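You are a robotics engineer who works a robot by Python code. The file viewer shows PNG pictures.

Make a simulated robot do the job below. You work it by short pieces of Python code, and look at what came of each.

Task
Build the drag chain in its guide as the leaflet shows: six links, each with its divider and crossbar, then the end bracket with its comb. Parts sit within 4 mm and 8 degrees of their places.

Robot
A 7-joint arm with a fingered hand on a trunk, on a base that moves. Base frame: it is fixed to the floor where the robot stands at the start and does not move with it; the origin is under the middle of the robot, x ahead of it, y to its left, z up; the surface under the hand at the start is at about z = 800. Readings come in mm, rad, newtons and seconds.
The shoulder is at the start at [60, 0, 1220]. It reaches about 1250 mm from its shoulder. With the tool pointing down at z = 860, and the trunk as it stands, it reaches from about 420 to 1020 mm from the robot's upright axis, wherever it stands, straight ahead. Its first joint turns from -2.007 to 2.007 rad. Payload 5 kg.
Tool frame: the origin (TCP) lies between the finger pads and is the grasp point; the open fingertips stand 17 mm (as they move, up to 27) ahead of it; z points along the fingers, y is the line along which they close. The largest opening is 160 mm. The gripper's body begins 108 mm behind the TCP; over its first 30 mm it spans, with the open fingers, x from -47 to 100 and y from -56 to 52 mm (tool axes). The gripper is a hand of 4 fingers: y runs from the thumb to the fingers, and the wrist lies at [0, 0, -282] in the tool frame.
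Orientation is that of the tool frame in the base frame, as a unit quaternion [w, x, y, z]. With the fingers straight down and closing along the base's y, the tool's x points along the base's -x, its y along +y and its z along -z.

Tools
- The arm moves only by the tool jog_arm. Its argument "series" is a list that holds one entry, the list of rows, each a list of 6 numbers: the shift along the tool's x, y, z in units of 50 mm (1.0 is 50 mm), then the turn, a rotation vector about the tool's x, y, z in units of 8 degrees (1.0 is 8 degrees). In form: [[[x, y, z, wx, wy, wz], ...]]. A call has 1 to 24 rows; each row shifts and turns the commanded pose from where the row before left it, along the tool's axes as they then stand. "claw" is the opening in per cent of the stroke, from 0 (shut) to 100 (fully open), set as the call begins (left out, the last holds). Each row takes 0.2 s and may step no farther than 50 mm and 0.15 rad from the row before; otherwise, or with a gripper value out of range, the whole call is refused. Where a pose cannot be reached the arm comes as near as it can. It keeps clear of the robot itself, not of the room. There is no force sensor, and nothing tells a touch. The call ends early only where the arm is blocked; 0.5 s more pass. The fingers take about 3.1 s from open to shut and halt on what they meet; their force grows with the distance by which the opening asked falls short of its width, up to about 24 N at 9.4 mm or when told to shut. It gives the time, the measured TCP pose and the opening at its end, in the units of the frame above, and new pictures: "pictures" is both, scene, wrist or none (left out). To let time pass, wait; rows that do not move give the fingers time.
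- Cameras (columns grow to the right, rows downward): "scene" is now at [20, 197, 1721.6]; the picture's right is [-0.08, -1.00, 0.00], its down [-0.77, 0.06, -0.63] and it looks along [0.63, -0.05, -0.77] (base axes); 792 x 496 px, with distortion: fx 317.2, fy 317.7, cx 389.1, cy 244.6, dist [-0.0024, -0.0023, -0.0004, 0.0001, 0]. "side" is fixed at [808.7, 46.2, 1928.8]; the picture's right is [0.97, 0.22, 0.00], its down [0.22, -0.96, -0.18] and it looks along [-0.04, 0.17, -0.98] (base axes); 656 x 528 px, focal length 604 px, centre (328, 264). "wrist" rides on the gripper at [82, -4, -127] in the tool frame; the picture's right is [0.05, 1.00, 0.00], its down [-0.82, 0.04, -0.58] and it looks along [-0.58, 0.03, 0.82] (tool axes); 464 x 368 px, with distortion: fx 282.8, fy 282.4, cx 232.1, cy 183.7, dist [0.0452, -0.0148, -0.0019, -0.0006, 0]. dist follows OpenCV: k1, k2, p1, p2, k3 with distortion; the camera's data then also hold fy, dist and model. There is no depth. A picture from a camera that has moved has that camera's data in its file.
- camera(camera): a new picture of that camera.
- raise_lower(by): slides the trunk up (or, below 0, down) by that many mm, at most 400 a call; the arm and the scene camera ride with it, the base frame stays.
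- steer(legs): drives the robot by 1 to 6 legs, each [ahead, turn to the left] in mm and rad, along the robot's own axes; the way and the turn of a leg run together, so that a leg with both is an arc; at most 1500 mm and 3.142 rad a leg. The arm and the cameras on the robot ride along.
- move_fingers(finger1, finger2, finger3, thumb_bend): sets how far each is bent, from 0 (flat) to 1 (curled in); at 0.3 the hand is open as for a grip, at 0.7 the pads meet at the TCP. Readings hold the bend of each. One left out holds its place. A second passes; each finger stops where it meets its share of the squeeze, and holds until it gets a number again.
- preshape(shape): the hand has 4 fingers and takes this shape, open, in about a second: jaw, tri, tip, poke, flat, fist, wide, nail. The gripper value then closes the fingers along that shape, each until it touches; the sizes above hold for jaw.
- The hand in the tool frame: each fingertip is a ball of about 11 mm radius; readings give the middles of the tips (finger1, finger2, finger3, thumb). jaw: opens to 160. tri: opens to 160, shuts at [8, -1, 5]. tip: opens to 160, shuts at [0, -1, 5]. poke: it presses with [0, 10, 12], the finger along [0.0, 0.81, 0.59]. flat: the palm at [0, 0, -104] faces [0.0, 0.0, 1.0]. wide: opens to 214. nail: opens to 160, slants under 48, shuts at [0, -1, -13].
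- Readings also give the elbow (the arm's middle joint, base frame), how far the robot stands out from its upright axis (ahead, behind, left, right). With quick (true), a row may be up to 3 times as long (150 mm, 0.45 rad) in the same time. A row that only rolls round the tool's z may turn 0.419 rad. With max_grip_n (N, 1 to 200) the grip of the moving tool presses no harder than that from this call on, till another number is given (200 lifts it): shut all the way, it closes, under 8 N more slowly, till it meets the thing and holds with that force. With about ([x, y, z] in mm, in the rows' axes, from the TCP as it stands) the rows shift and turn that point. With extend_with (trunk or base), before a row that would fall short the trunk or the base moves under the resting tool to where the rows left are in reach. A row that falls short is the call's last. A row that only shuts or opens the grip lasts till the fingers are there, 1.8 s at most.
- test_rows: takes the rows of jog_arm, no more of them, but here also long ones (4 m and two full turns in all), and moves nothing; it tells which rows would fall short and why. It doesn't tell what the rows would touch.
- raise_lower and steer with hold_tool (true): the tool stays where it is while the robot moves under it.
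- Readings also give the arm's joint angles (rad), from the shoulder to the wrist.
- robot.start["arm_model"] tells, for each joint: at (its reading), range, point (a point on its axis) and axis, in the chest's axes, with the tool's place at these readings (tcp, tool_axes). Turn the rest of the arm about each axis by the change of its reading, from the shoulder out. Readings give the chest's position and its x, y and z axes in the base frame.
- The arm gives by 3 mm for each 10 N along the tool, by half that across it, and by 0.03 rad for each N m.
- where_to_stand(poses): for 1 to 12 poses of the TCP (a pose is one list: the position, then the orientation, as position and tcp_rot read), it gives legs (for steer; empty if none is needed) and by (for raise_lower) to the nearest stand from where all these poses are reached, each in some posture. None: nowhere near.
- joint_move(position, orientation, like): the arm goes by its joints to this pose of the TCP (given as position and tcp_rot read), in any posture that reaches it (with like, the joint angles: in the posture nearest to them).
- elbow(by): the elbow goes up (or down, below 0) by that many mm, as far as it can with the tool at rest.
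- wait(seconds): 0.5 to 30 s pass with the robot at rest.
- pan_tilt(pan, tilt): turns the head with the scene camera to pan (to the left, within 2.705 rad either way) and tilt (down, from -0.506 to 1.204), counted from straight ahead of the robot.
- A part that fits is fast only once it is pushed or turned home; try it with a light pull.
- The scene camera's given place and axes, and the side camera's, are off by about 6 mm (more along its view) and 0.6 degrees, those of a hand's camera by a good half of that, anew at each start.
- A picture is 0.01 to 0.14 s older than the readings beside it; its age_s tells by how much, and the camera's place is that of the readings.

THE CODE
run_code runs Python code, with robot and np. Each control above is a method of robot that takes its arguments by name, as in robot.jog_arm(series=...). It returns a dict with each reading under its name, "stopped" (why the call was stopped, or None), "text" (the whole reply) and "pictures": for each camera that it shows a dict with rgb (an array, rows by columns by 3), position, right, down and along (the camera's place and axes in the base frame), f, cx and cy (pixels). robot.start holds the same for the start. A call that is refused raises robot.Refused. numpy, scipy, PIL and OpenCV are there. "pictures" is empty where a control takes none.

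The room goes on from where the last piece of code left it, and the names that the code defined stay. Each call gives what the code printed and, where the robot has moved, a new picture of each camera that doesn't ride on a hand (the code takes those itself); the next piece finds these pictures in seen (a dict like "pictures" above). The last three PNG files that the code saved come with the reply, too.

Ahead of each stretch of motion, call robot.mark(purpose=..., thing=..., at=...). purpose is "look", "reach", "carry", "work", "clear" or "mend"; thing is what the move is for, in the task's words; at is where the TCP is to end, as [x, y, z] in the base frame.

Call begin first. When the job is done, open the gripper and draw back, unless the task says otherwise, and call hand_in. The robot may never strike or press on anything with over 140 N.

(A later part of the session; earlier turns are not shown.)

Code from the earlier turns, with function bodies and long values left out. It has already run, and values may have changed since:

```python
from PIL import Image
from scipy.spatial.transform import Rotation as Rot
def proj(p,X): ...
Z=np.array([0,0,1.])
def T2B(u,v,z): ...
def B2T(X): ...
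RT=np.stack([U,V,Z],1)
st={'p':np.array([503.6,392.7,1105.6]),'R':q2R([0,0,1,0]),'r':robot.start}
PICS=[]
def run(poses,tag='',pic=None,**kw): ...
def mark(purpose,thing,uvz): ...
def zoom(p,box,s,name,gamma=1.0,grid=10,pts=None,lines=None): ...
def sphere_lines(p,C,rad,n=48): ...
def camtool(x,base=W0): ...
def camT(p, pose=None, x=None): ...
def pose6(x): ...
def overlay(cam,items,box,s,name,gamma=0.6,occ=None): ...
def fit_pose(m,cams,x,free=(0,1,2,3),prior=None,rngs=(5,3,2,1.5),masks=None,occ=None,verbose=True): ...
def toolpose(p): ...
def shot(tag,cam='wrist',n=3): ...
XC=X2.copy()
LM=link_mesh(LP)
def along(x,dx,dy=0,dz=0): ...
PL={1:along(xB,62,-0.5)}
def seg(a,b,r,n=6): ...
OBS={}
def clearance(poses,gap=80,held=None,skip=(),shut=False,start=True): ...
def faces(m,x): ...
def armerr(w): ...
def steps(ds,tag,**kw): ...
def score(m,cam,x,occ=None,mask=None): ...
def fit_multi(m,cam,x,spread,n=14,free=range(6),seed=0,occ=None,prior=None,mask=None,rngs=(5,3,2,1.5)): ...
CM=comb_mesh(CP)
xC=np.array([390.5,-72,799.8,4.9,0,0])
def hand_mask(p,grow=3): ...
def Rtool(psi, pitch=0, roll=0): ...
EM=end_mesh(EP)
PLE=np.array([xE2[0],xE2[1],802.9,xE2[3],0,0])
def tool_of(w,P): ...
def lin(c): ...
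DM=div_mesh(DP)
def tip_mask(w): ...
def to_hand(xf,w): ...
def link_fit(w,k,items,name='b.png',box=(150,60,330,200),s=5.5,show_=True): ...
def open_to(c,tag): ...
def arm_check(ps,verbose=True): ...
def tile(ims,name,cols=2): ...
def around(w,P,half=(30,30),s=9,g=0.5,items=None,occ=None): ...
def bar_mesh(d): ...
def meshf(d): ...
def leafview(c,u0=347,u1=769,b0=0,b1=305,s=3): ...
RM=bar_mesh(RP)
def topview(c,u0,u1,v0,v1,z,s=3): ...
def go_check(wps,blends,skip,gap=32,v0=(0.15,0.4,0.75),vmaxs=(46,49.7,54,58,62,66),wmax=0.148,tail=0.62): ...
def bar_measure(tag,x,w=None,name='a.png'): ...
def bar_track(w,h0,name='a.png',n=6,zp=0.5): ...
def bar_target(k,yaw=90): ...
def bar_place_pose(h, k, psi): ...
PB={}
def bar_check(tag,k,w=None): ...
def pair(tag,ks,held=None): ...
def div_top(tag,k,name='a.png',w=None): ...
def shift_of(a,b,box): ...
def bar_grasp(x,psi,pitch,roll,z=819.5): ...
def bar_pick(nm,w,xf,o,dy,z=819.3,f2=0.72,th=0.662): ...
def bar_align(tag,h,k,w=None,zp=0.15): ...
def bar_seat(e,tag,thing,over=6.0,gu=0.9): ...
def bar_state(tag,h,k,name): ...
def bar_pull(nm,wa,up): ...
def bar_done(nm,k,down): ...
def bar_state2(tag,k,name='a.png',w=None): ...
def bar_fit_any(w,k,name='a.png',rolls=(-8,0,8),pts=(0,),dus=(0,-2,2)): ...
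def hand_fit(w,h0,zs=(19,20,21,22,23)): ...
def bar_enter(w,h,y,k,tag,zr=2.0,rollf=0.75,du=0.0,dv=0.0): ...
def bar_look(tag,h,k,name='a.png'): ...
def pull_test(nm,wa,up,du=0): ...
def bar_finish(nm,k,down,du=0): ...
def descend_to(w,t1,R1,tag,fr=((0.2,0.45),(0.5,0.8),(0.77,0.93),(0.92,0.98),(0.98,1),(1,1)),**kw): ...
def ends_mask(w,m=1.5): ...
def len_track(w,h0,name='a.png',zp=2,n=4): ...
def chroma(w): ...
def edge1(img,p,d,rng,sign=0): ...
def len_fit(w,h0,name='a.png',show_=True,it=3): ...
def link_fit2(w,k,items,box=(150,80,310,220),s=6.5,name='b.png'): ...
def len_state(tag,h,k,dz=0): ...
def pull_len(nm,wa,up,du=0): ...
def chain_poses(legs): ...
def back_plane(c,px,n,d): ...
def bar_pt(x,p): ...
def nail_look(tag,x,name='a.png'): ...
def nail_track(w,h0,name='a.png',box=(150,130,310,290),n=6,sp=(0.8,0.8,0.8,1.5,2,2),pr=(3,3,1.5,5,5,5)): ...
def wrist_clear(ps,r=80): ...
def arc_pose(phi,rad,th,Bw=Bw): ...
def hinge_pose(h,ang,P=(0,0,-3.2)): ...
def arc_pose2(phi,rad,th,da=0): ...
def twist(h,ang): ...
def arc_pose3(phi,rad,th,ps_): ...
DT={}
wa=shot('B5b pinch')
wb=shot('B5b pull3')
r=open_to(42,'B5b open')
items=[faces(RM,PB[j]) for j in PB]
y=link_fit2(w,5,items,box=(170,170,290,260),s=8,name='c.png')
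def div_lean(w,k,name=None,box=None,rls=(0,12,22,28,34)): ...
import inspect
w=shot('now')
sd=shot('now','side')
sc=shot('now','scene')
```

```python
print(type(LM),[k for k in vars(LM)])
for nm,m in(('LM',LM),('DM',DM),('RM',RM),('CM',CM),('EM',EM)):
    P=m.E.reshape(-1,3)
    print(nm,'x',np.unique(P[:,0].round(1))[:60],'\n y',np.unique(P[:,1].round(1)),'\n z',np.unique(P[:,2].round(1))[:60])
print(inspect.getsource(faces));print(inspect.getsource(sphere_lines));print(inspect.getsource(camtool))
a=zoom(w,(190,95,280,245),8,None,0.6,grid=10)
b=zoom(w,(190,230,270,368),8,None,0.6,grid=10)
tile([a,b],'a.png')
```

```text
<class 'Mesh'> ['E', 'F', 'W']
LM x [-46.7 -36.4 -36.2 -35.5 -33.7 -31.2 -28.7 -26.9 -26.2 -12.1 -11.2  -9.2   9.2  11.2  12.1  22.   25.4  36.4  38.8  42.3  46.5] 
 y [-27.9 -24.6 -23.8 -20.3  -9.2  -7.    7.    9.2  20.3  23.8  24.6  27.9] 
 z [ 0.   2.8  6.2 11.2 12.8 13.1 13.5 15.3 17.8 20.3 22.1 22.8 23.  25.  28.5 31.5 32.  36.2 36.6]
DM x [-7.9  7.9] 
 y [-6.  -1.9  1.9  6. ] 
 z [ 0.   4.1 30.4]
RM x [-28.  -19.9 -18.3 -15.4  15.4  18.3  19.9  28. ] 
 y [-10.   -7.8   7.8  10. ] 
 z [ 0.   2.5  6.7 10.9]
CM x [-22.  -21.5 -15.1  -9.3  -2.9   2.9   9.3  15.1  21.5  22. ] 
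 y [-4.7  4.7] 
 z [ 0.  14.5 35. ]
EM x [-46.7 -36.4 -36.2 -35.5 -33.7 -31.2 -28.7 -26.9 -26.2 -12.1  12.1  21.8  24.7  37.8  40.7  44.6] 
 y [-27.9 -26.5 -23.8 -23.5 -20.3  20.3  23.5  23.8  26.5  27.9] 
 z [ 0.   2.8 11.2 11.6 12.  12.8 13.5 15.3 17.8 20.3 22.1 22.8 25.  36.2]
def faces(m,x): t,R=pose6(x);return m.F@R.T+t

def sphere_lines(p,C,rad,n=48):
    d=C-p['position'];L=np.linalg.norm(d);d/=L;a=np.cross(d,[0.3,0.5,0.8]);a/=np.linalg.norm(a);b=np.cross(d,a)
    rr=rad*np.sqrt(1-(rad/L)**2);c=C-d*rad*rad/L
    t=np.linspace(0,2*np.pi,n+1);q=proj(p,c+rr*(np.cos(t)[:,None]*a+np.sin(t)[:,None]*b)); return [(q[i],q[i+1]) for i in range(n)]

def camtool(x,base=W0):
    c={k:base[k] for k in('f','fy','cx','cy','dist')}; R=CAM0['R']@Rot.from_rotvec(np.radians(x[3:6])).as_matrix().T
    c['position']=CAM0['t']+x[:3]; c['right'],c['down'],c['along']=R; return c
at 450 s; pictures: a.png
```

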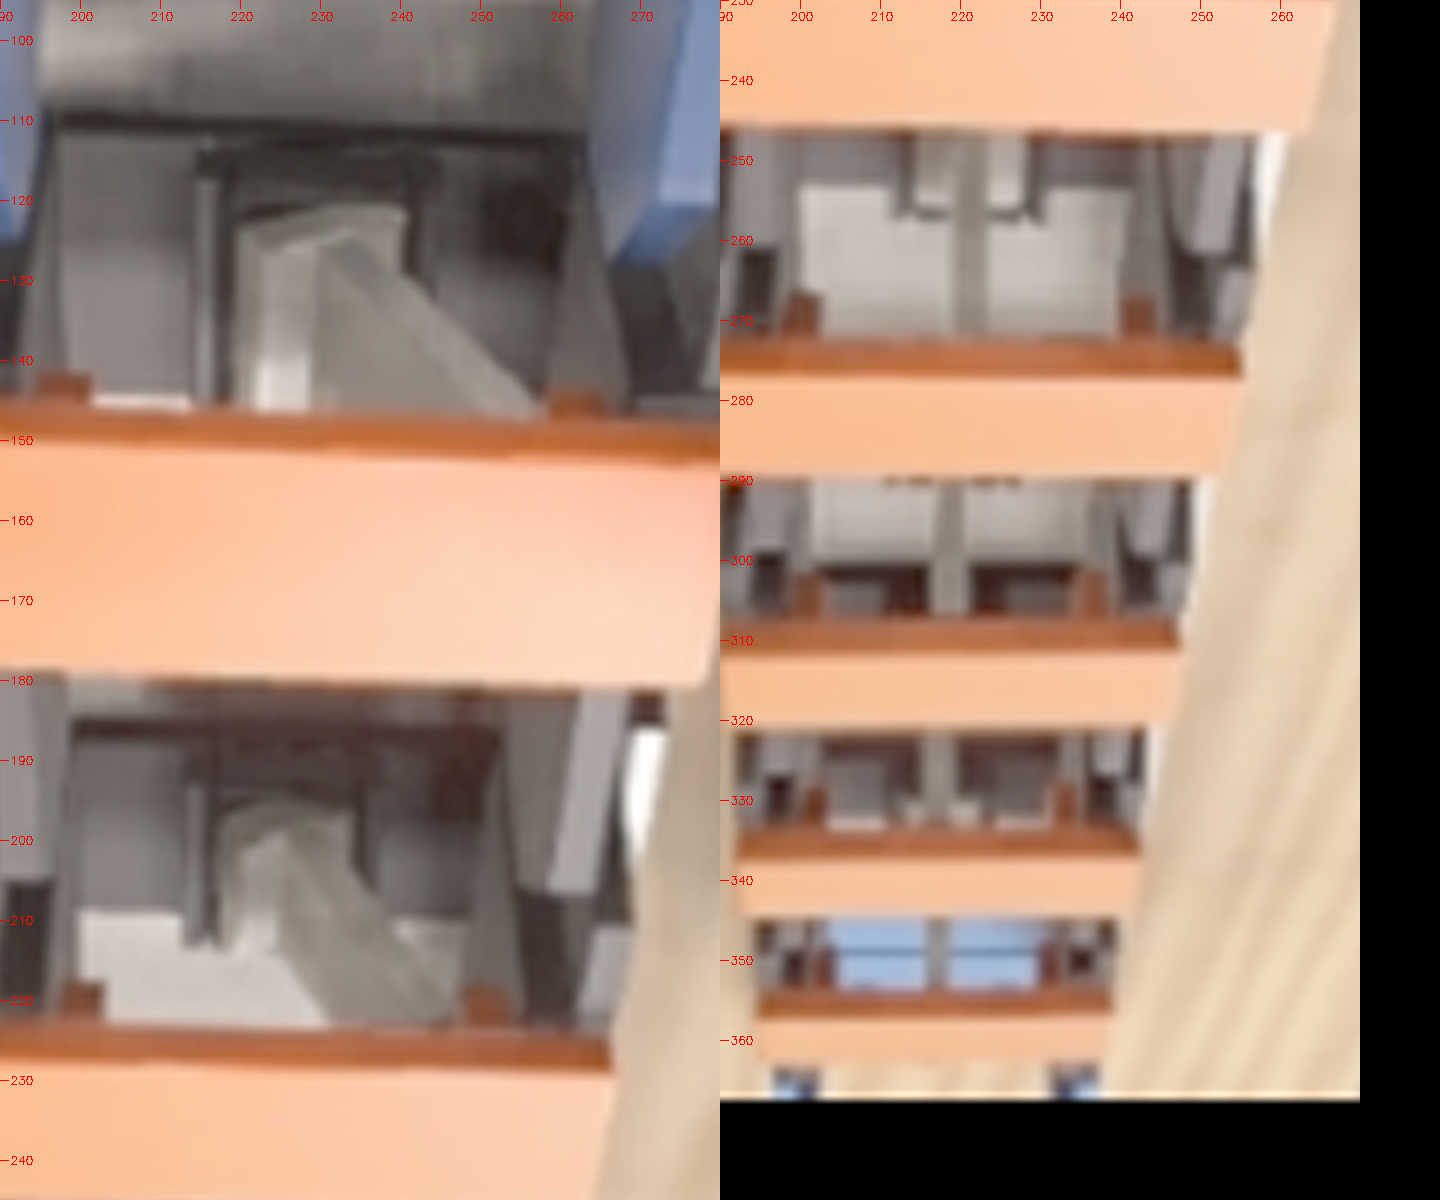

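```python
L=[(i,p['tag'],p['r']['finger_gap'],p['r']['bend'],p['r']['fingertips'][1],p['r']['fingertips'][3],p['r']['fingertips'][0]) for i,p in enumerate(PICS) if p.get('cam')=='wrist' and p['r'].get('shape')=='tip']
seen_=set()
for l in sorted(L,key=lambda a:a[2]):
    k=(round(l[2]/2),round(l[6][1]/10))
    if k in seen_ or l[2]>45: continue
    seen_.add(k);print(l)
```

```text
(132, 'D press', 7.1, [0.05, 0.71, 0.05, 0.69], [-0.4, 8.9, 3.3], [-0.2, -13.2, 2.1], [30.4, 120.4, -9.9])
(76, 'D3 low', 11.5, [0.15, 0.67, 0.16, 0.66], [0.1, 16.0, 7.5], [0.3, -19.8, 4.0], [29.4, 109.5, -3.5])
(75, 'D3 above', 11.6, [0.21, 0.68, 0.22, 0.66], [0.1, 16.0, 7.5], [0.3, -19.8, 4.0], [29.8, 101.7, 1.4])
(96, 'D5 grip', 13.1, [0.13, 0.68, 0.14, 0.66], [0.0, 16.3, 5.8], [-0.4, -20.1, 4.0], [29.5, 111.8, -3.9])
(74, 'D3 grip', 13.9, [0.07, 0.68, 0.09, 0.66], [-0.5, 15.2, 5.8], [0.3, -19.8, 4.0], [30.3, 118.7, -10.2])
(82, 'D2 grip', 15.4, [0.12, 0.68, 0.11, 0.66], [0.3, 16.1, 4.2], [0.2, -20.0, 4.2], [29.8, 114.2, -5.8])
(169, 'B4 open', 15.9, [0.02, 0.64, 0.01, 0.66], [-0.1, 21.7, 7.7], [0.4, -20.8, 5.5], [29.8, 125.2, -14.5])
(108, 'D4 grip', 16.1, [0.21, 0.67, 0.22, 0.66], [0.4, 15.5, 4.8], [-0.4, -18.7, 2.3], [29.8, 102.5, 2.2])
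(147, 'B1 open', 19.5, [0.02, 0.66, 0.01, 0.64], [-0.1, 18.5, 6.2], [0.3, -24.1, 4.4], [29.8, 125.2, -14.5])
(112, 'D4 open', 28.2, [0.03, 0.63, 0.03, 0.63], [0.2, 25.3, 6.6], [0.0, -25.9, 4.9], [29.6, 124.1, -13.0])
(133, 'D around', 29.5, [0.02, 0.63, 0.02, 0.63], [0.4, 25.0, 6.7], [0.5, -27.8, 4.5], [29.8, 125.2, -14.5])
(70, 'D3 hover', 30.0, [0.02, 0.62, 0.02, 0.62], [0.1, 26.5, 6.3], [-0.2, -27.0, 4.0], [30.0, 122.2, -13.3])
(94, 'D5 hover', 31.2, [0.01, 0.63, 0.02, 0.62], [-0.1, 25.8, 6.4], [-0.3, -27.7, 4.6], [29.8, 125.6, -15.3])
(86, 'D2 open', 31.8, [0.01, 0.63, 0.03, 0.62], [-0.2, 25.4, 6.2], [0.3, -27.9, 4.6], [30.0, 124.1, -15.6])
(137, 'D back', 33.4, [0.02, 0.62, 0.01, 0.62], [0.4, 26.9, 6.2], [-0.4, -30.7, 4.6], [29.8, 125.2, -14.5])
(130, 'B3 open', 33.5, [0.02, 0.61, 0.02, 0.62], [-0.8, 29.3, 6.6], [0.4, -31.4, 5.4], [30.0, 123.7, -14.7])
(156, 'B2 loose', 35.8, [0.02, 0.61, 0.01, 0.61], [-0.5, 28.1, 6.0], [0.3, -30.7, 4.5], [29.8, 125.2, -14.5])
(214, 'B5b pull2', 42.3, [0.16, 0.61, 0.15, 0.59], [0.0, 30.3, 6.6], [0.3, -33.7, 3.6], [29.8, 107.8, -2.9])
at 450 s; pictures: none, as the robot has not moved
```

```python
c=camtool(XC)
def cyl_lines(c,C,r,hl,col=(0,255,0)):
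    t=np.linspace(0,2*np.pi,33);out=[]
    for s in(hl,):
        q=proj(c,np.array(C)+np.c_[np.full(33,s),r*np.cos(t),r*np.sin(t)]);out+=[(q[i],q[i+1],col) for i in range(32)]
    return out
ims=[]
for i in(169,112):
    p=PICS[i];ft=np.array(p['r']['fingertips']);gt=2*(-ft[3,1]-12.5);gf=2*(ft[1,1]-10.5)
    tj=(0,-(0.4*gt+24.5),-20);fj=(0,0.38*gf+35,-15)
    ls=sphere_lines(c,ft[1],10.5)+sphere_lines(c,ft[3],12.5)+cyl_lines(c,tj,13.4,14)+cyl_lines(c,fj,11,11)
    ims.append(zoom(p,(100,110,380,260),4.5,None,0.5,20,lines=ls))
tile(ims,'a.png',1)
```

```text
at 450 s; pictures: a.png
```

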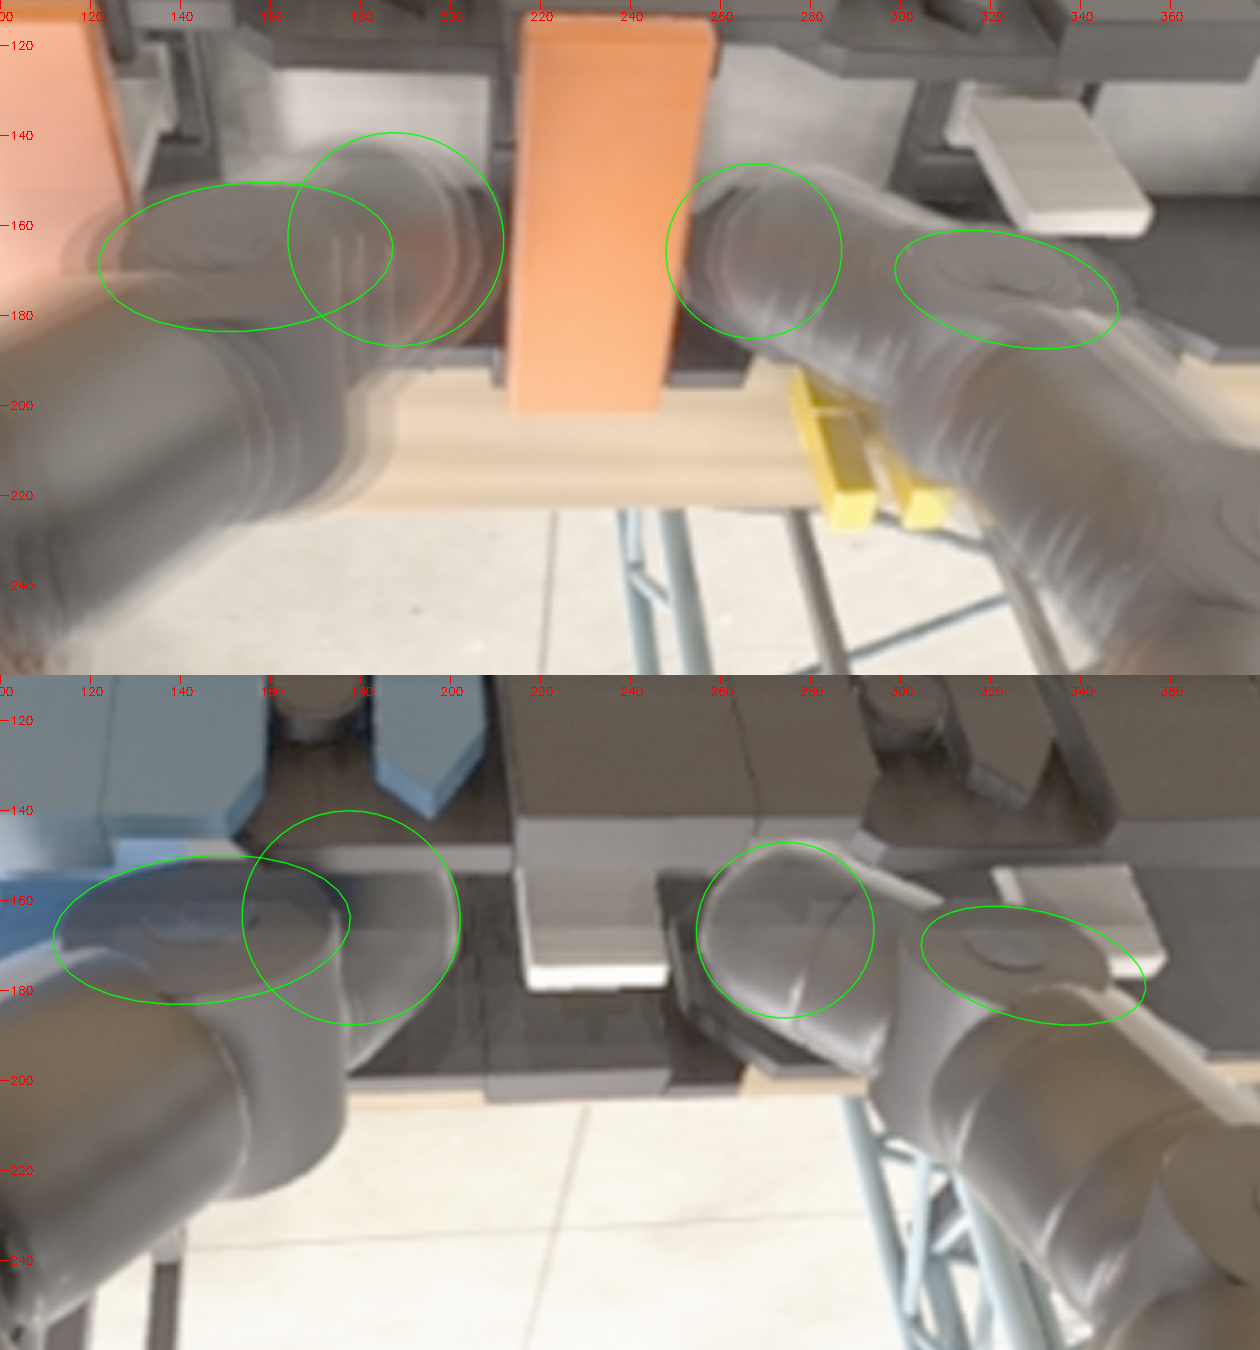

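```python
from scipy.spatial import cKDTree
def dense(F,step=0.7):
    out=[]
    for f in F:
        tris=[f] if len(f)==3 else [f[[0,j,j+1]] for j in range(1,len(f)-1)]
        for a,b,c_ in tris:
            n=int(max(np.linalg.norm(b-a),np.linalg.norm(c_-a),np.linalg.norm(c_-b))/step)+1
            i,j=np.meshgrid(np.arange(n+1),np.arange(n+1));m=i+j<=n
            out.append(a+np.outer(i[m]/n,b-a)+np.outer(j[m]/n,c_-a))
    P=np.vstack(out);return np.unique((P/0.35).round(),axis=0)*0.35
print(LM.F.shape)
KD={'link%d'%k:cKDTree(dense(faces(LM,PL[k]))) for k in(4,5,6)}
KD.update({'bar%d'%k:cKDTree(dense(faces(RM,PB[k]))) for k in(4,5,6)});KD['bracket']=cKDTree(dense(faces(EM,PLE)))
def fine_hand(yf,yt):
    gt=2*(-yt-12.5);gf=2*(yf-10.5)
    tj=np.array((0,-(0.4*gt+24.5),-20));t2=(0,-(0.17*gt+55),-58);fj=np.array((0,0.38*gf+33.5,-15));f2=(0,0.2*gf+53,-55)
    th=np.linspace(0,2*np.pi,24,endpoint=False)
    def cyl(C,r,hl): return [np.r_[C+[s,r*np.cos(t),r*np.sin(t)],0] for s in np.linspace(-hl,hl,7) for t in th]
    return {'thumb':np.array(seg((0,yt,4),tj,12.5,8)+seg(tj,t2,14,6)),'tj':np.array(cyl(tj,13.4,14)),'finger':np.array(seg((0,yf,6),fj,10.5,8)+seg(fj,f2,11,6)),'fj':np.array(cyl(fj,11,11)),
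            'idle':np.array(seg((30,122,-12),(30,45,-108),11,20)+seg((-30,122,-12),(-30,45,-108),11,20))}
def fine_clear(t,R,yf,yt,keys=None):
    Rt=RT.T@R;out={}
    for nm,S in fine_hand(yf,yt).items():
        X=t+S[:,:3]@Rt.T;b=min(((float((kd.query(X)[0]-S[:,3]).min()),k) for k,kd in KD.items() if keys is None or k in keys))
        out[nm]='%.1f %s'%b
    return out
def mend_poses(k,psi=88.5,p0=-3,rl=5,vb=-7.0,zb=827.2,ang=(0,6,12,16.5)):
    R0=Rtool(psi,p0,rl);Rt=RT.T@R0
    ball=np.array([DT[k][0],PL[k][1]+vb,zb]);t0=ball-Rt@[0,-1,5]
    td,Rd=pose6(DT[k]);piv=td+Rd@[0,-6,0];out=[]
    for a in ang:
        Q=Rot.from_rotvec([-np.radians(a),0,0]).as_matrix();out.append((piv+Q@(t0-piv),RT@Q@Rt))
    return out,piv
for k in(5,6):
    mp,piv=mend_poses(k);print(k,'pivot',piv-PL[k][:3])
    td,Rd=pose6(DT[k]);t,R=mp[0];Rt=RT.T@R
    print(' balls in divider frame',Rd.T@(t+Rt@[0,17,6]-td),Rd.T@(t+Rt@[0,-20,4]-td))
    for dz in(20,12,6,0): print(' open dz',dz,fine_clear(mp[0][0]+[0,0,dz],mp[0][1],24.5,-27))
    for t,R in mp: print(' shut',t.round(1),fine_clear(t,R,17,-20))
    for dz in(0,6,12,20): print(' open dz',dz,fine_clear(mp[-1][0]+[0,0.3*dz,dz],mp[-1][1],24.5,-27))
    print(clearance([(T2B(*t),R) for t,R in mp],gap=16,skip=('chain',),start=False))
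```

```text
(316, 3, 3)
5 pivot [ 0.67 -5.13  4.19]
 balls in divider frame [17.87  0.79 19.71] [-19.13   1.68  17.9 ]
 open dz 20 {'thumb': '3.2 link5', 'tj': '16.2 bar4', 'finger': '5.4 link6', 'fj': '17.7 bar6', 'idle': '23.3 bracket'}
 open dz 12 {'thumb': '1.5 link5', 'tj': '9.5 link5', 'finger': '2.4 link6', 'fj': '10.2 bar6', 'idle': '15.3 bracket'}
 open dz 6 {'thumb': '1.5 link5', 'tj': '3.6 link5', 'finger': '2.3 link6', 'fj': '4.9 bar6', 'idle': '9.3 bracket'}
 open dz 0 {'thumb': '1.5 link5', 'tj': '0.8 link5', 'finger': '0.9 bar6', 'fj': '0.3 bar6', 'idle': '3.3 bracket'}
 shut [391.5  -9.8 832.3] {'thumb': '0.9 bar5', 'tj': '0.7 link5', 'finger': '2.5 link6', 'fj': '2.4 link6', 'idle': '3.3 bracket'}
 shut [391.5  -7.1 832.3] {'thumb': '1.0 bar5', 'tj': '3.9 link5', 'finger': '3.3 bar5', 'fj': '4.5 bar6', 'idle': '0.3 bracket'}
 shut [391.5  -4.5 832. ] {'thumb': '1.1 bar5', 'tj': '4.7 link5', 'finger': '3.4 bar5', 'fj': '4.1 bar6', 'idle': '-3.2 bracket'}
 shut [391.5  -2.6 831.7] {'thumb': '1.3 bar5', 'tj': '2.1 link5', 'finger': '3.5 bar5', 'fj': '3.5 bar6', 'idle': '-4.9 bracket'}
 open dz 0 {'thumb': '0.5 bar4', 'tj': '1.9 link5', 'finger': '0.1 bar6', 'fj': '0.3 bar6', 'idle': '-4.9 bracket'}
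 open dz 6 {'thumb': '3.1 link5', 'tj': '2.0 link5', 'finger': '4.4 bar6', 'fj': '2.3 bar6', 'idle': '1.2 bracket'}
 open dz 12 {'thumb': '3.1 bar5', 'tj': '3.1 link5', 'finger': '5.5 bar5', 'fj': '6.9 bar6', 'idle': '7.4 bracket'}
 open dz 20 {'thumb': '3.2 bar5', 'tj': '11.0 link5', 'finger': '6.3 bar5', 'fj': '14.1 bar6', 'idle': '15.7 bracket'}
{'leaflet': (13.0, 3, [84.0, -4.0, -135.0]), 'table': (13.1, 3, [0.0, -20.0, 4.0]), 'forearm': (85.4, 3, None), 'guide end': (20.7, 3, [30.0, 124.0, -14.0])}
6 pivot [ 1.13 -4.75  5.2 ]
 balls in divider frame [17.82  0.27 18.9 ] [-19.17   1.28  17.  ]
 open dz 20 {'thumb': '2.6 bar6', 'tj': '17.1 bar5', 'finger': '3.9 bracket', 'fj': '21.7 bracket', 'idle': '47.6 bracket'}
 open dz 12 {'thumb': '1.3 link6', 'tj': '9.5 link6', 'finger': '0.4 bracket', 'fj': '13.7 bracket', 'idle': '42.1 bracket'}
 open dz 6 {'thumb': '1.3 link6', 'tj': '3.5 link6', 'finger': '0.3 bracket', 'fj': '7.7 bracket', 'idle': '37.7 bracket'}
 open dz 0 {'thumb': '1.3 link6', 'tj': '0.6 link6', 'finger': '0.3 bracket', 'fj': '1.7 bracket', 'idle': '32.3 bracket'}
 shut [454.8 -10.1 832.3] {'thumb': '0.4 bar6', 'tj': '0.4 link6', 'finger': '0.5 bracket', 'fj': '1.2 bracket', 'idle': '32.3 bracket'}
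 shut [454.8  -7.5 832.3] {'thumb': '0.4 bar6', 'tj': '3.5 link6', 'finger': '2.5 bracket', 'fj': '4.3 bracket', 'idle': '29.5 bracket'}
 shut [454.8  -5.  832.1] {'thumb': '0.5 bar6', 'tj': '5.2 link6', 'finger': '3.8 bar6', 'fj': '7.8 bracket', 'idle': '26.6 bracket'}
 shut [454.8  -3.1 831.8] {'thumb': '0.7 bar6', 'tj': '2.7 link6', 'finger': '4.0 bar6', 'fj': '8.1 bracket', 'idle': '24.5 bracket'}
 open dz 0 {'thumb': '1.7 bar5', 'tj': '2.3 link6', 'finger': '6.2 bracket', 'fj': '8.3 bracket', 'idle': '24.5 bracket'}
 open dz 6 {'thumb': '3.7 link6', 'tj': '2.5 link6', 'finger': '6.8 bar6', 'fj': '8.7 bracket', 'idle': '29.8 bracket'}
 open dz 12 {'thumb': '2.4 bar6', 'tj': '3.5 link6', 'finger': '6.1 bar6', 'fj': '11.1 bracket', 'idle': '35.4 bracket'}
 open dz 20 {'thumb': '2.6 bar6', 'tj': '11.2 link6', 'finger': '7.0 bar6', 'fj': '17.4 bracket', 'idle': '42.3 bracket'}
{'leaflet': (13.6, 3, [84.0, -4.0, -135.0]), 'table': (13.2, 3, [0.0, -20.0, 4.0]), 'forearm': (85.9, 3, None), 'guide end': (18.8, 3, [30.0, 124.0, -14.0])}
at 450 s; pictures: none, as the robot has not moved
```

```python
def fine_hand(yf,yt):
    gt=2*(-yt-12.5);gf=2*(yf-10.5)
    tj=np.array((0,-(0.4*gt+24.5),-20));t2=(0,-(0.17*gt+55),-58);fj=np.array((0,0.38*gf+33.5,-15));f2=(0,0.2*gf+53,-55)
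    th=np.linspace(0,2*np.pi,24,endpoint=False)
    def cyl(C,r,hl): return [np.r_[C+[s,r*np.cos(t),r*np.sin(t)],0] for s in np.linspace(-hl,hl,7) for t in th]
    return {'thumb':np.array(seg((0,yt,4),tj,12.5,8)+seg(tj,t2,14,6)),'tj':np.array(cyl(tj,13.4,14)),'finger':np.array(seg((0,yf,6),fj,10.5,8)+seg(fj,f2,11,6)),'fj':np.array(cyl(fj,11,11)),
            'idle':np.array(seg((30,124,-14),(30,45,-108),11,20)+seg((-30,124,-14),(-30,45,-108),11,20))}
def mend_poses(k,psi=90,p0=-3,rl=6.3,vb=-6.5,zb=827.6,ang=(0,5,10,15.5),du=-0.2,PLk=None):
    PLk=PL[k] if PLk is None else PLk
    R0=Rtool(psi,p0,rl);Rt=RT.T@R0
    ball=np.array([PLk[0]+du,PLk[1]+vb,zb+PLk[2]-802.9]);t0=ball-Rt@[0,0,5]
    piv=PLk[:3]+[0,-5,4.6];out=[]
    for a in ang:
        Q=Rot.from_rotvec([-np.radians(a),0,0]).as_matrix();out.append((piv+Q@(t0-piv),RT@Q@Rt))
    return out,piv
for k in(5,6):
    mp,piv=mend_poses(k);td,Rd=pose6(DT[k]);t,R=mp[0];Rt=RT.T@R
    print(k,' balls in divider frame',Rd.T@(t+Rt@[0,18,6]-td),Rd.T@(t+Rt@[0,-19,4]-td))
    for dz in(20,12,6,0): print(' open dz',dz,fine_clear(mp[0][0]+[0,0,dz],mp[0][1],24.5,-25.7))
    for t,R in mp: print(' shut',t.round(1),fine_clear(t,R,18.3,-19))
    for dz in(0,6,12,20): print(' open dz',dz,fine_clear(mp[-1][0]+[0,0.2*dz,dz],mp[-1][1],24.5,-25.7))
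    print(clearance([(T2B(*t),R) for t,R in mp],gap=16,skip=('chain',),start=False))
mp5,piv5=mend_poses(5)
p0=B2T(st['p']);print(p0)
hov=mp5[0][0]+[0,1,33]
ps,kw,cl,fa,ok=go_check([(p0+[0,0,26],Rtool(6,-6,0.5)),((425,-6,882),Rtool(55,-4,4)),(hov+[0,0,8],Rtool(88,-3,6.3)),(hov,mp5[0][1])],[12,20,8],('chain',),gap=66)
for p,R in ps: print(B2T(p).round(1),round(np.degrees(np.arctan2(*(RT.T@R)[[1,0],0])),1),fine_clear(B2T(p),R,44,-46))
```

```text
5  balls in divider frame [17.11  2.05 19.99] [-19.89   1.66  17.88]
 open dz 20 {'thumb': '2.9 link5', 'tj': '15.0 bar4', 'finger': '5.0 bar5', 'fj': '19.7 bar6', 'idle': '28.5 bracket'}
 open dz 12 {'thumb': '1.3 link5', 'tj': '8.3 bar4', 'finger': '3.7 bar5', 'fj': '12.6 bar6', 'idle': '20.5 bracket'}
 open dz 6 {'thumb': '1.3 link5', 'tj': '3.1 link5', 'finger': '3.5 link6', 'fj': '7.4 bar6', 'idle': '14.5 bracket'}
 open dz 0 {'thumb': '0.8 bar4', 'tj': '0.4 link5', 'finger': '3.5 bar6', 'fj': '3.2 bar6', 'idle': '8.5 bracket'}
 shut [389.6  -9.3 832.6] {'thumb': '1.4 link5', 'tj': '0.4 link5', 'finger': '2.3 bar5', 'fj': '4.4 link6', 'idle': '8.5 bracket'}
 shut [389.6  -7.1 832.6] {'thumb': '1.9 bar5', 'tj': '3.0 link5', 'finger': '2.3 bar5', 'fj': '6.4 bar6', 'idle': '5.7 bracket'}
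 shut [389.6  -4.9 832.4] {'thumb': '1.9 bar5', 'tj': '5.7 link5', 'finger': '2.4 bar5', 'fj': '6.0 bar6', 'idle': '3.1 bracket'}
 shut [389.6  -2.5 832. ] {'thumb': '2.1 bar5', 'tj': '2.8 link5', 'finger': '2.6 bar5', 'fj': '5.4 bar6', 'idle': '1.5 bracket'}
 open dz 0 {'thumb': '-0.6 bar4', 'tj': '0.5 bar4', 'finger': '2.6 bar6', 'fj': '1.2 bar6', 'idle': '1.5 bracket'}
 open dz 6 {'thumb': '3.1 bar4', 'tj': '1.6 bar4', 'finger': '4.3 bar5', 'fj': '4.4 bar6', 'idle': '7.2 bracket'}
 open dz 12 {'thumb': '3.5 bar5', 'tj': '4.5 link5', 'finger': '3.7 bar5', 'fj': '9.0 bar6', 'idle': '13.0 bracket'}
 open dz 20 {'thumb': '3.6 bar5', 'tj': '11.1 bar4', 'finger': '4.8 bar5', 'fj': '16.1 bar6', 'idle': '21.0 bracket'}
{'leaflet': (16.0, 3, [84.0, -4.0, -135.0]), 'table': (13.1, 3, [0.0, -20.0, 4.0]), 'forearm': (90.8, 3, None), 'guide end': (24.6, 3, [30.0, 124.0, -14.0])}
6  balls in divider frame [16.63  1.55 19.15] [-20.36   1.28  16.96]
 open dz 20 {'thumb': '2.7 link6', 'tj': '15.7 bar5', 'finger': '5.2 bar6', 'fj': '23.1 bracket', 'idle': '49.6 bracket'}
 open dz 12 {'thumb': '1.1 link6', 'tj': '9.1 link6', 'finger': '1.8 bracket', 'fj': '15.1 bracket', 'idle': '43.8 bracket'}
 open dz 6 {'thumb': '1.1 link6', 'tj': '3.1 link6', 'finger': '1.5 bracket', 'fj': '9.1 bracket', 'idle': '39.6 bracket'}
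 open dz 0 {'thumb': '1.1 link6', 'tj': '0.1 link6', 'finger': '1.5 bracket', 'fj': '3.4 bracket', 'idle': '35.1 bracket'}
 shut [452.5  -9.5 832.6] {'thumb': '1.1 link6', 'tj': '0.2 link6', 'finger': '1.4 bracket', 'fj': '3.0 bracket', 'idle': '35.1 bracket'}
 shut [452.5  -7.4 832.6] {'thumb': '1.7 bar6', 'tj': '2.7 link6', 'finger': '2.5 bar6', 'fj': '5.7 bracket', 'idle': '33.1 bracket'}
 shut [452.5  -5.2 832.4] {'thumb': '1.8 bar6', 'tj': '5.4 link6', 'finger': '2.6 bar6', 'fj': '8.7 bracket', 'idle': '31.0 bracket'}
 shut [452.5  -2.8 832. ] {'thumb': '2.0 bar6', 'tj': '3.1 link6', 'finger': '2.8 bar6', 'fj': '7.4 bracket', 'idle': '28.3 bracket'}
 open dz 0 {'thumb': '0.2 bar5', 'tj': '1.7 bar5', 'finger': '7.1 bar6', 'fj': '7.4 bracket', 'idle': '28.3 bracket'}
 open dz 6 {'thumb': '4.1 bar5', 'tj': '2.7 bar5', 'finger': '4.5 bar6', 'fj': '8.3 bracket', 'idle': '33.8 bracket'}
 open dz 12 {'thumb': '3.3 bar6', 'tj': '4.7 link6', 'finger': '3.9 bar6', 'fj': '11.6 bracket', 'idle': '38.3 bracket'}
 open dz 20 {'thumb': '3.4 bar6', 'tj': '11.3 link6', 'finger': '5.0 bar6', 'fj': '18.5 bracket', 'idle': '44.1 bracket'}
{'leaflet': (16.2, 3, [84.0, -4.0, -135.0]), 'table': (13.1, 3, [0.0, -20.0, 4.0]), 'forearm': (91.1, 3, None), 'guide end': (21.4, 3, [30.0, 124.0, -14.0])}
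[455.84  -0.97 851.  ]
16 vmax 46 {'leaflet': (47.6, 0, [0.0, -46.0, 4.0])}
forearm (178.8, 7) end q [-0.01  0.79  0.66  2.31  2.   -0.58  0.01] margin [1.87 0.95 1.9  0.13 0.44 1.42 2.07] min|j6| 0.07 max step [0.04 0.02 0.07 0.02 0.04 0.07 0.09] elbow [ 585.   -8. 1548.]
every row is in reach
[455.8  -1.  856.2] 1.0 {'thumb': '9.2 bar6', 'tj': '27.2 bar6', 'finger': '5.6 bar6', 'fj': '29.1 bar6', 'idle': '79.9 link6'}
[455.8  -1.  866.3] 4.3 {'thumb': '14.8 bar6', 'tj': '35.8 bar6', 'finger': '12.0 bar6', 'fj': '36.6 bar6', 'idle': '85.0 bracket'}
[454.4  -1.2 872.1] 10.6 {'thumb': '18.4 bar6', 'tj': '40.9 bar6', 'finger': '16.6 bar6', 'fj': '41.3 bar6', 'idle': '85.2 bracket'}
[449.5  -2.  877.2] 18.9 {'thumb': '22.0 bar6', 'tj': '44.6 bar6', 'finger': '21.2 bar6', 'fj': '45.5 bar6', 'idle': '83.2 bracket'}
[442.5  -3.1 879.2] 27.2 {'thumb': '24.9 link5', 'tj': '44.2 bar5', 'finger': '22.9 bar6', 'fj': '46.6 bar6', 'idle': '77.8 bracket'}
[436.7  -4.1 880. ] 35.5 {'thumb': '20.8 bar5', 'tj': '42.7 bar5', 'finger': '23.5 bar6', 'fj': '46.8 bar6', 'idle': '70.4 bracket'}
[430.2  -5.  880.4] 43.8 {'thumb': '18.5 bar5', 'tj': '41.7 bar5', 'finger': '23.7 bar6', 'fj': '46.4 bar6', 'idle': '63.2 bracket'}
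[423.6  -5.7 880.3] 52.0 {'thumb': '17.6 bar5', 'tj': '40.3 bar5', 'finger': '23.6 bar6', 'fj': '45.7 bar6', 'idle': '57.0 bracket'}
[416.7  -6.4 879.6] 60.4 {'thumb': '16.7 bar5', 'tj': '38.8 bar5', 'finger': '23.3 bar6', 'fj': '44.9 bar6', 'idle': '52.7 bracket'}
[409.7  -7.  878.3] 68.7 {'thumb': '17.8 bar5', 'tj': '38.8 bar5', 'finger': '22.5 bar6', 'fj': '43.7 bar6', 'idle': '51.5 bracket'}
[401.4  -7.5 876.4] 77.0 {'thumb': '18.4 bar4', 'tj': '36.1 bar4', 'finger': '21.0 bar6', 'fj': '42.2 bar6', 'idle': '52.9 bracket'}
[391.3  -8.2 872.5] 85.3 {'thumb': '9.3 bar4', 'tj': '29.8 bar4', 'finger': '18.5 bar6', 'fj': '39.0 bar6', 'idle': '48.3 bracket'}
[389.7  -8.3 869.6] 88.3 {'thumb': '5.8 bar4', 'tj': '26.6 bar4', 'finger': '16.3 bar6', 'fj': '36.3 bar6', 'idle': '45.5 bracket'}
[389.6  -8.3 867.9] 89.4 {'thumb': '4.2 bar4', 'tj': '25.0 bar4', 'finger': '14.8 bar6', 'fj': '34.6 bar6', 'idle': '43.9 bracket'}
[389.6  -8.3 866.2] 89.8 {'thumb': '2.6 bar4', 'tj': '23.3 bar4', 'finger': '13.2 bar6', 'fj': '32.9 bar6', 'idle': '42.2 bracket'}
[389.6  -8.3 865.6] 90.0 {'thumb': '2.0 bar4', 'tj': '22.6 bar4', 'finger': '12.6 bar6', 'fj': '32.3 bar6', 'idle': '41.5 bracket'}
at 450 s; pictures: scene, side
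```

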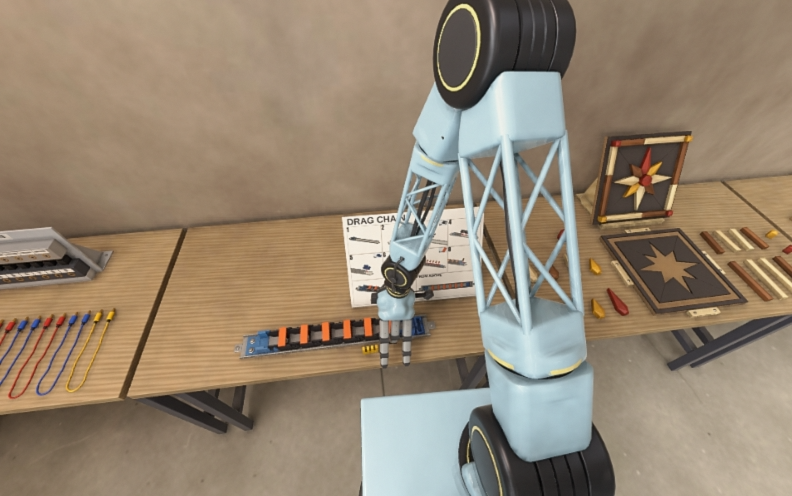

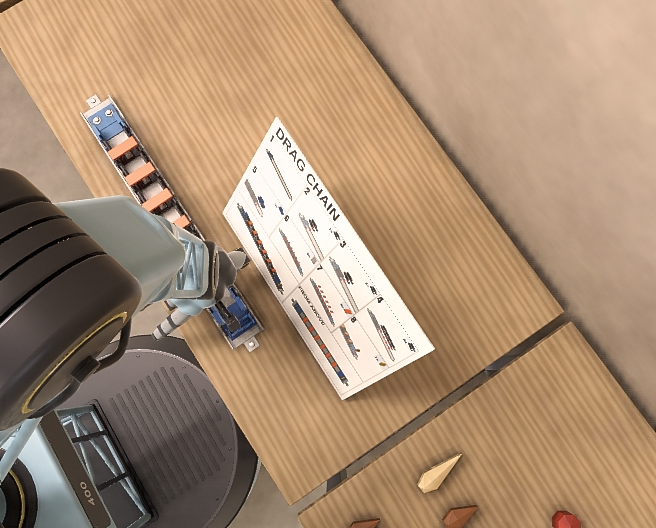

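```python
mark('mend','divider of link 5',mp5[0][0])
ps2=[(p+Z*(1.5 if i>=11 else 0),R) for i,(p,R) in enumerate(ps)]
run(ps2[:3],'lift');run(ps2[3:],'to link 5',claw=17)
w=shot('M5 hover');print(w['r']['fingertips'],armerr(w))
y=link_fit(w,5,[faces(RM,PB[j]) for j in PB]+[faces(DM,DT[5]),faces(DM,DT[6])],box=(130,60,350,220),s=5.5)
zoom(w,(0,0,464,368),2.4,'a.png',0.6,grid=20);
```

```text
[lift] t=450.7 at [455.27  -1.32 871.6 ] err [ 0.84 -0.12 -0.51] ang [0.16 0.02 0.27] gap 66.8 stopped None
[to link 5] t=454.0 at [389.02  -9.23 867.8 ] err [-0.6  -0.97  0.74] ang [-0.15 -0.09  0.06] gap 27.1 stopped None
[[29.8, 118.9, -10.1], [-0.1, 24.3, 7.3], [-29.4, 125.2, -14.6], [-1.2, -25.8, 4.0]] [ 0.1  -1.06  0.78]
link 5 [392.49  -3.   802.9    0.     0.     0.  ] with z [392.63  -2.75 803.52   0.04   0.     0.  ] score 4.38
at 454 s; pictures: scene, side, b.png, a.png
```

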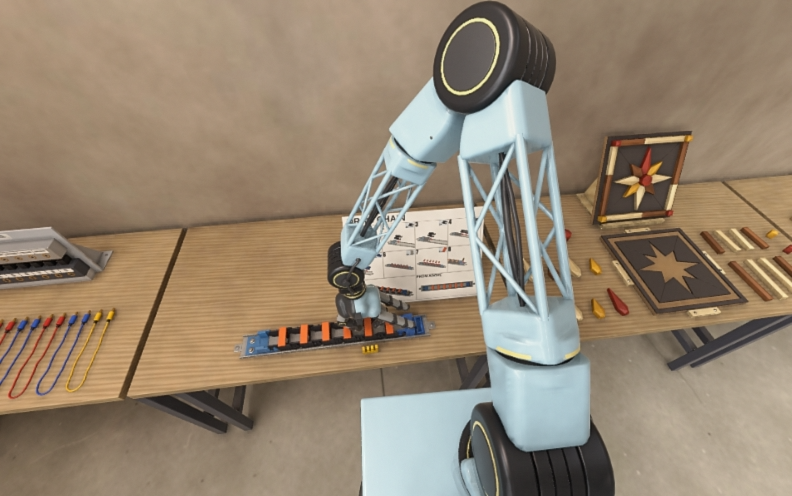

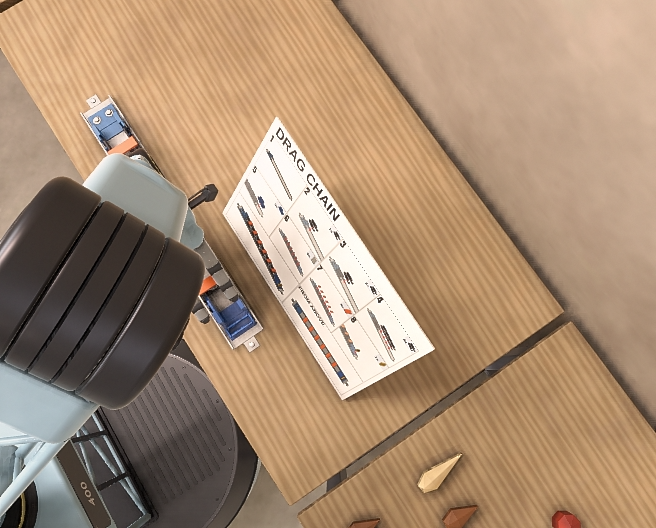

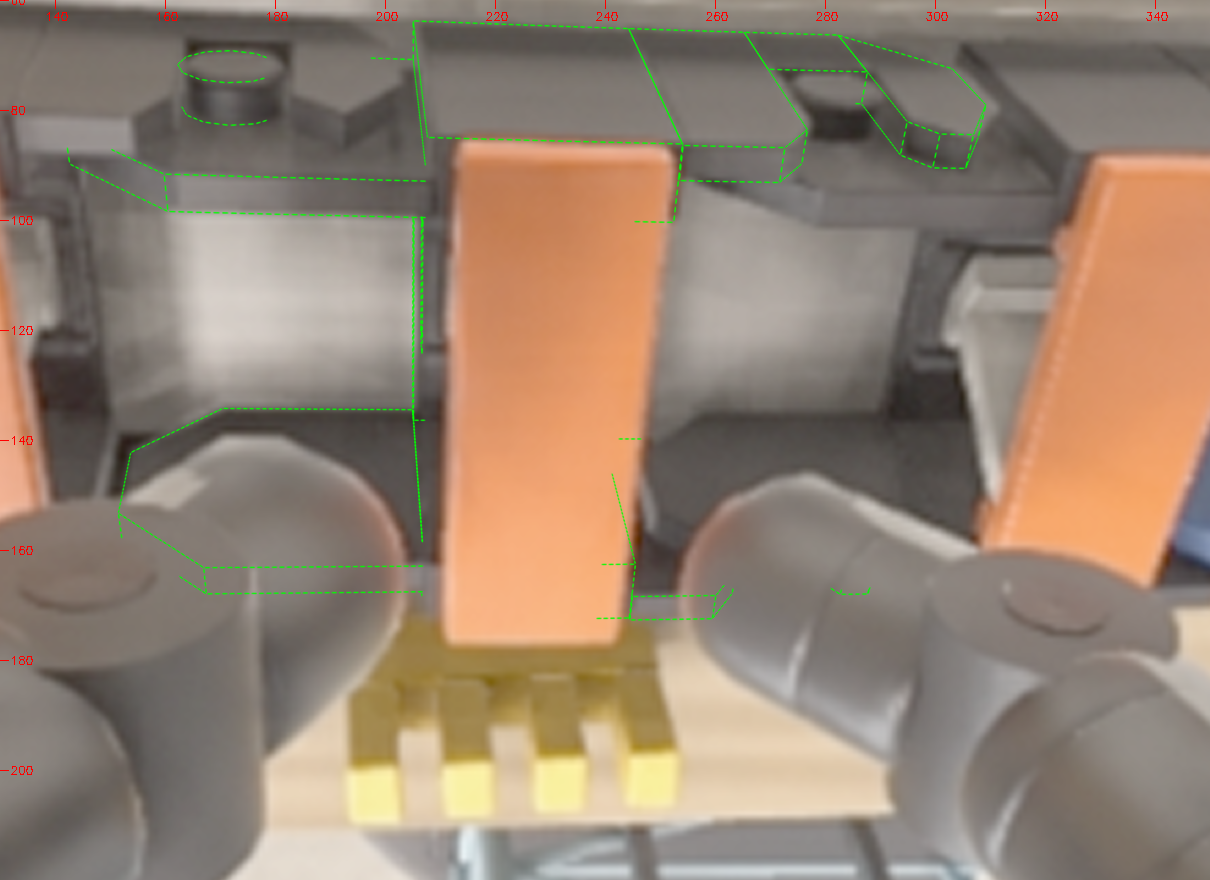

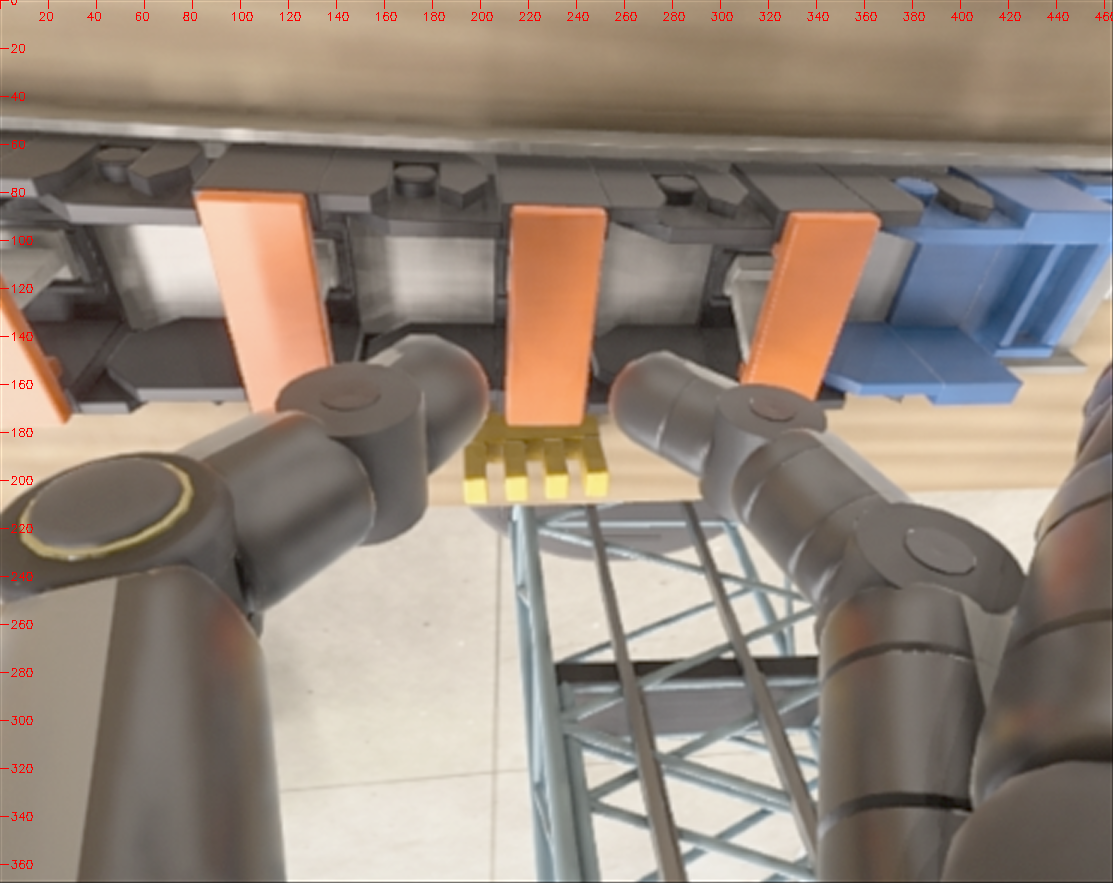

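```python
w5h=w;y5=y.copy();c=lin(camT(w))
hm=hand_mask(w) if True else None
FB={}
for k in(4,5,6):
    x0=PB[k].copy();x0[0]+=1.8;x0[2]+=0.4
    FB[k]=fit_multi(RM,c,x0,[1,0.5,0,0.5,0,0],free=(0,1,3),n=5,mask=hm,occ=faces(LM,along(PL[k],1.8,0,0.4)),prior=[3,3,1,2,2,2],rngs=(2.5,1.5,1.2))
    print(k,FB[k],FB[k]-PB[k])
occ=np.vstack([faces(RM,FB[j]) for j in FB]+[faces(LM,y5),faces(EM,along(PLE,1.5))])
y6=fit_multi(LM,c,along(PL[6],1.5,0,0.4),[1,0.8,0,0.3,0,0],n=6,free=(0,1,3),prior=[3,3,1,0.7,1,1],occ=occ,mask=hm,rngs=(2.5,1.5,1.2));print('link6',y6)
d6=DT[6]-PL[6]+y6;d6[3:]=DT[6][3:]
overlay(camT(w),[(RM,FB[4],(0,255,0)),(RM,FB[5],(0,255,0)),(RM,FB[6],(0,255,0)),(LM,y6,(0,255,255)),(DM,d6,(255,0,255))],(70,60,400,200),4.5,'a.png',0.55,occ=np.vstack([occ,faces(LM,y6)]))
print('bar5 centre in tool',tool_of(w,FB[5][:3]+[0,0,10.9]))
```

```text
best [330.95  -2.24 832.6  -90.13   0.     0.  ] score 7.88
4 [330.95  -2.24 832.6  -90.13   0.     0.  ] [ 2.12 -0.67  0.4  -0.13  0.    0.  ]
best [392.95  -3.2  832.6   89.69   0.     0.  ] score 9.30
5 [392.95  -3.2  832.6   89.69   0.     0.  ] [ 2.57 -0.18  0.4  -0.31  0.    0.  ]
best [455.9   -3.27 832.6  -90.16   0.     0.  ] score 7.36
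6 [455.9   -3.27 832.6  -90.16   0.     0.  ] [ 2.69  0.04  0.4  -0.16  0.    0.  ]
best [455.87  -2.9  803.3    0.3    0.     0.  ] score 4.32
link6 [455.87  -2.9  803.3    0.3    0.     0.  ]
bar5 centre in tool [ 7.47  0.56 24.17]
at 454 s; pictures: a.png
```

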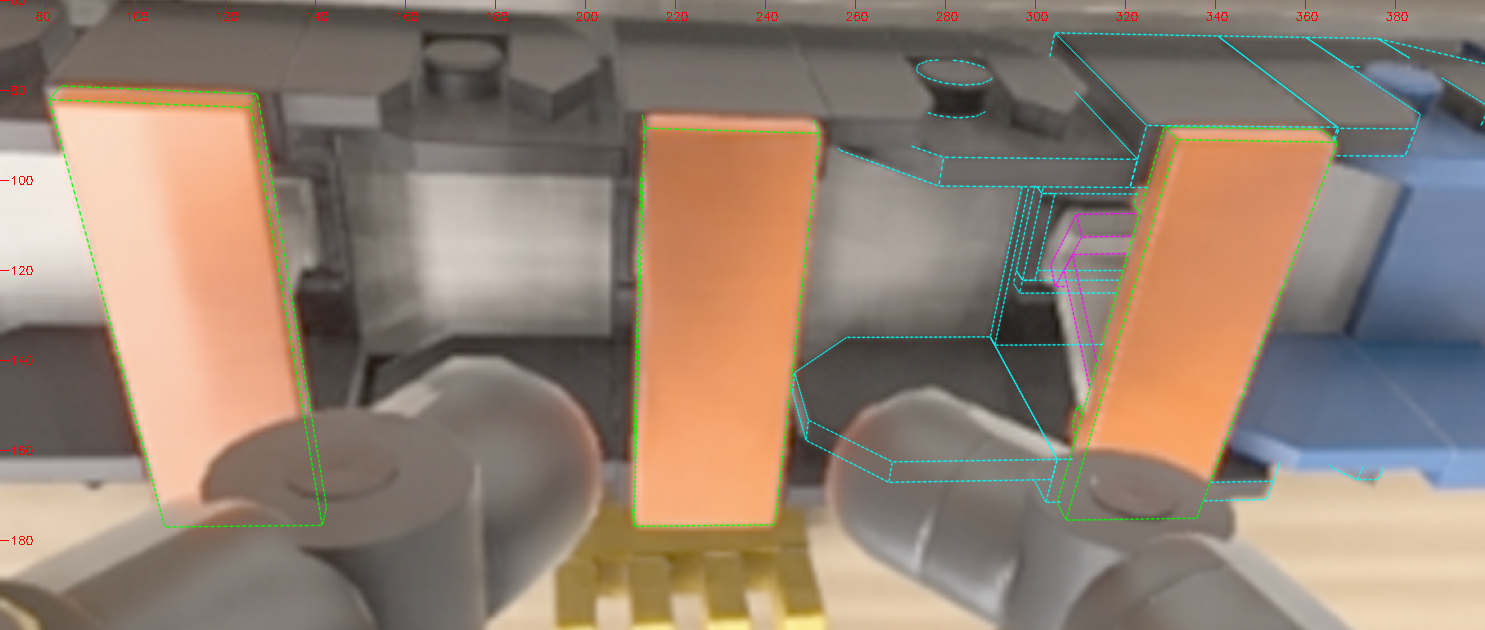

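```python
L5=np.array([392.8,-2.9,803.3,0,0,0])
mp,piv=mend_poses(5,PLk=L5,du=0.2,vb=-6.3)
descend_to(w,mp[0][0]+[0,0,0.3],mp[0][1],'down 5',fr=((0.12,0.7),(0.36,1),(0.62,1),(0.83,1),(0.95,1),(1,1)))
w=shot('M5 around');print(w['r']['fingertips'],armerr(w),B2T(toolpose(w)[0]),mp[0][0])
c=lin(camT(w));hm=hand_mask(w)
xb=fit_multi(RM,c,FB[5],[0.7,0.5,0.3,0.3,0,0],free=(0,1,2,3),n=5,mask=hm,occ=faces(LM,L5),prior=[3,3,1,1,2,2],rngs=(2.5,1.5,1.2))
overlay(camT(w),[(RM,xb,(0,255,0)),(LM,L5,(0,255,255))],(110,90,370,250),5,'a.png',0.55,occ=np.vstack([faces(RM,xb),faces(LM,L5)]));
```

```text
move [  2.73   0.39 -34.58] [0.2  0.02 0.04]
[down 5] t=455.5 at [392.02  -8.48 834.5 ] err [-0.34 -0.6   2.01] ang [ 0.1   0.33 -0.01] gap 26.4 stopped None
[[29.8, 118.9, -10.1], [-0.1, 24.3, 7.3], [-29.4, 125.2, -14.6], [-0.6, -25.0, 3.9]] [ 0.15 -0.94  2.13] [392.5   -8.82 834.62] [392.45  -8.94 832.96]
best [392.3   -3.07 833.88  89.73   0.     0.  ] score 9.32
at 456 s; pictures: scene, side, a.png
```

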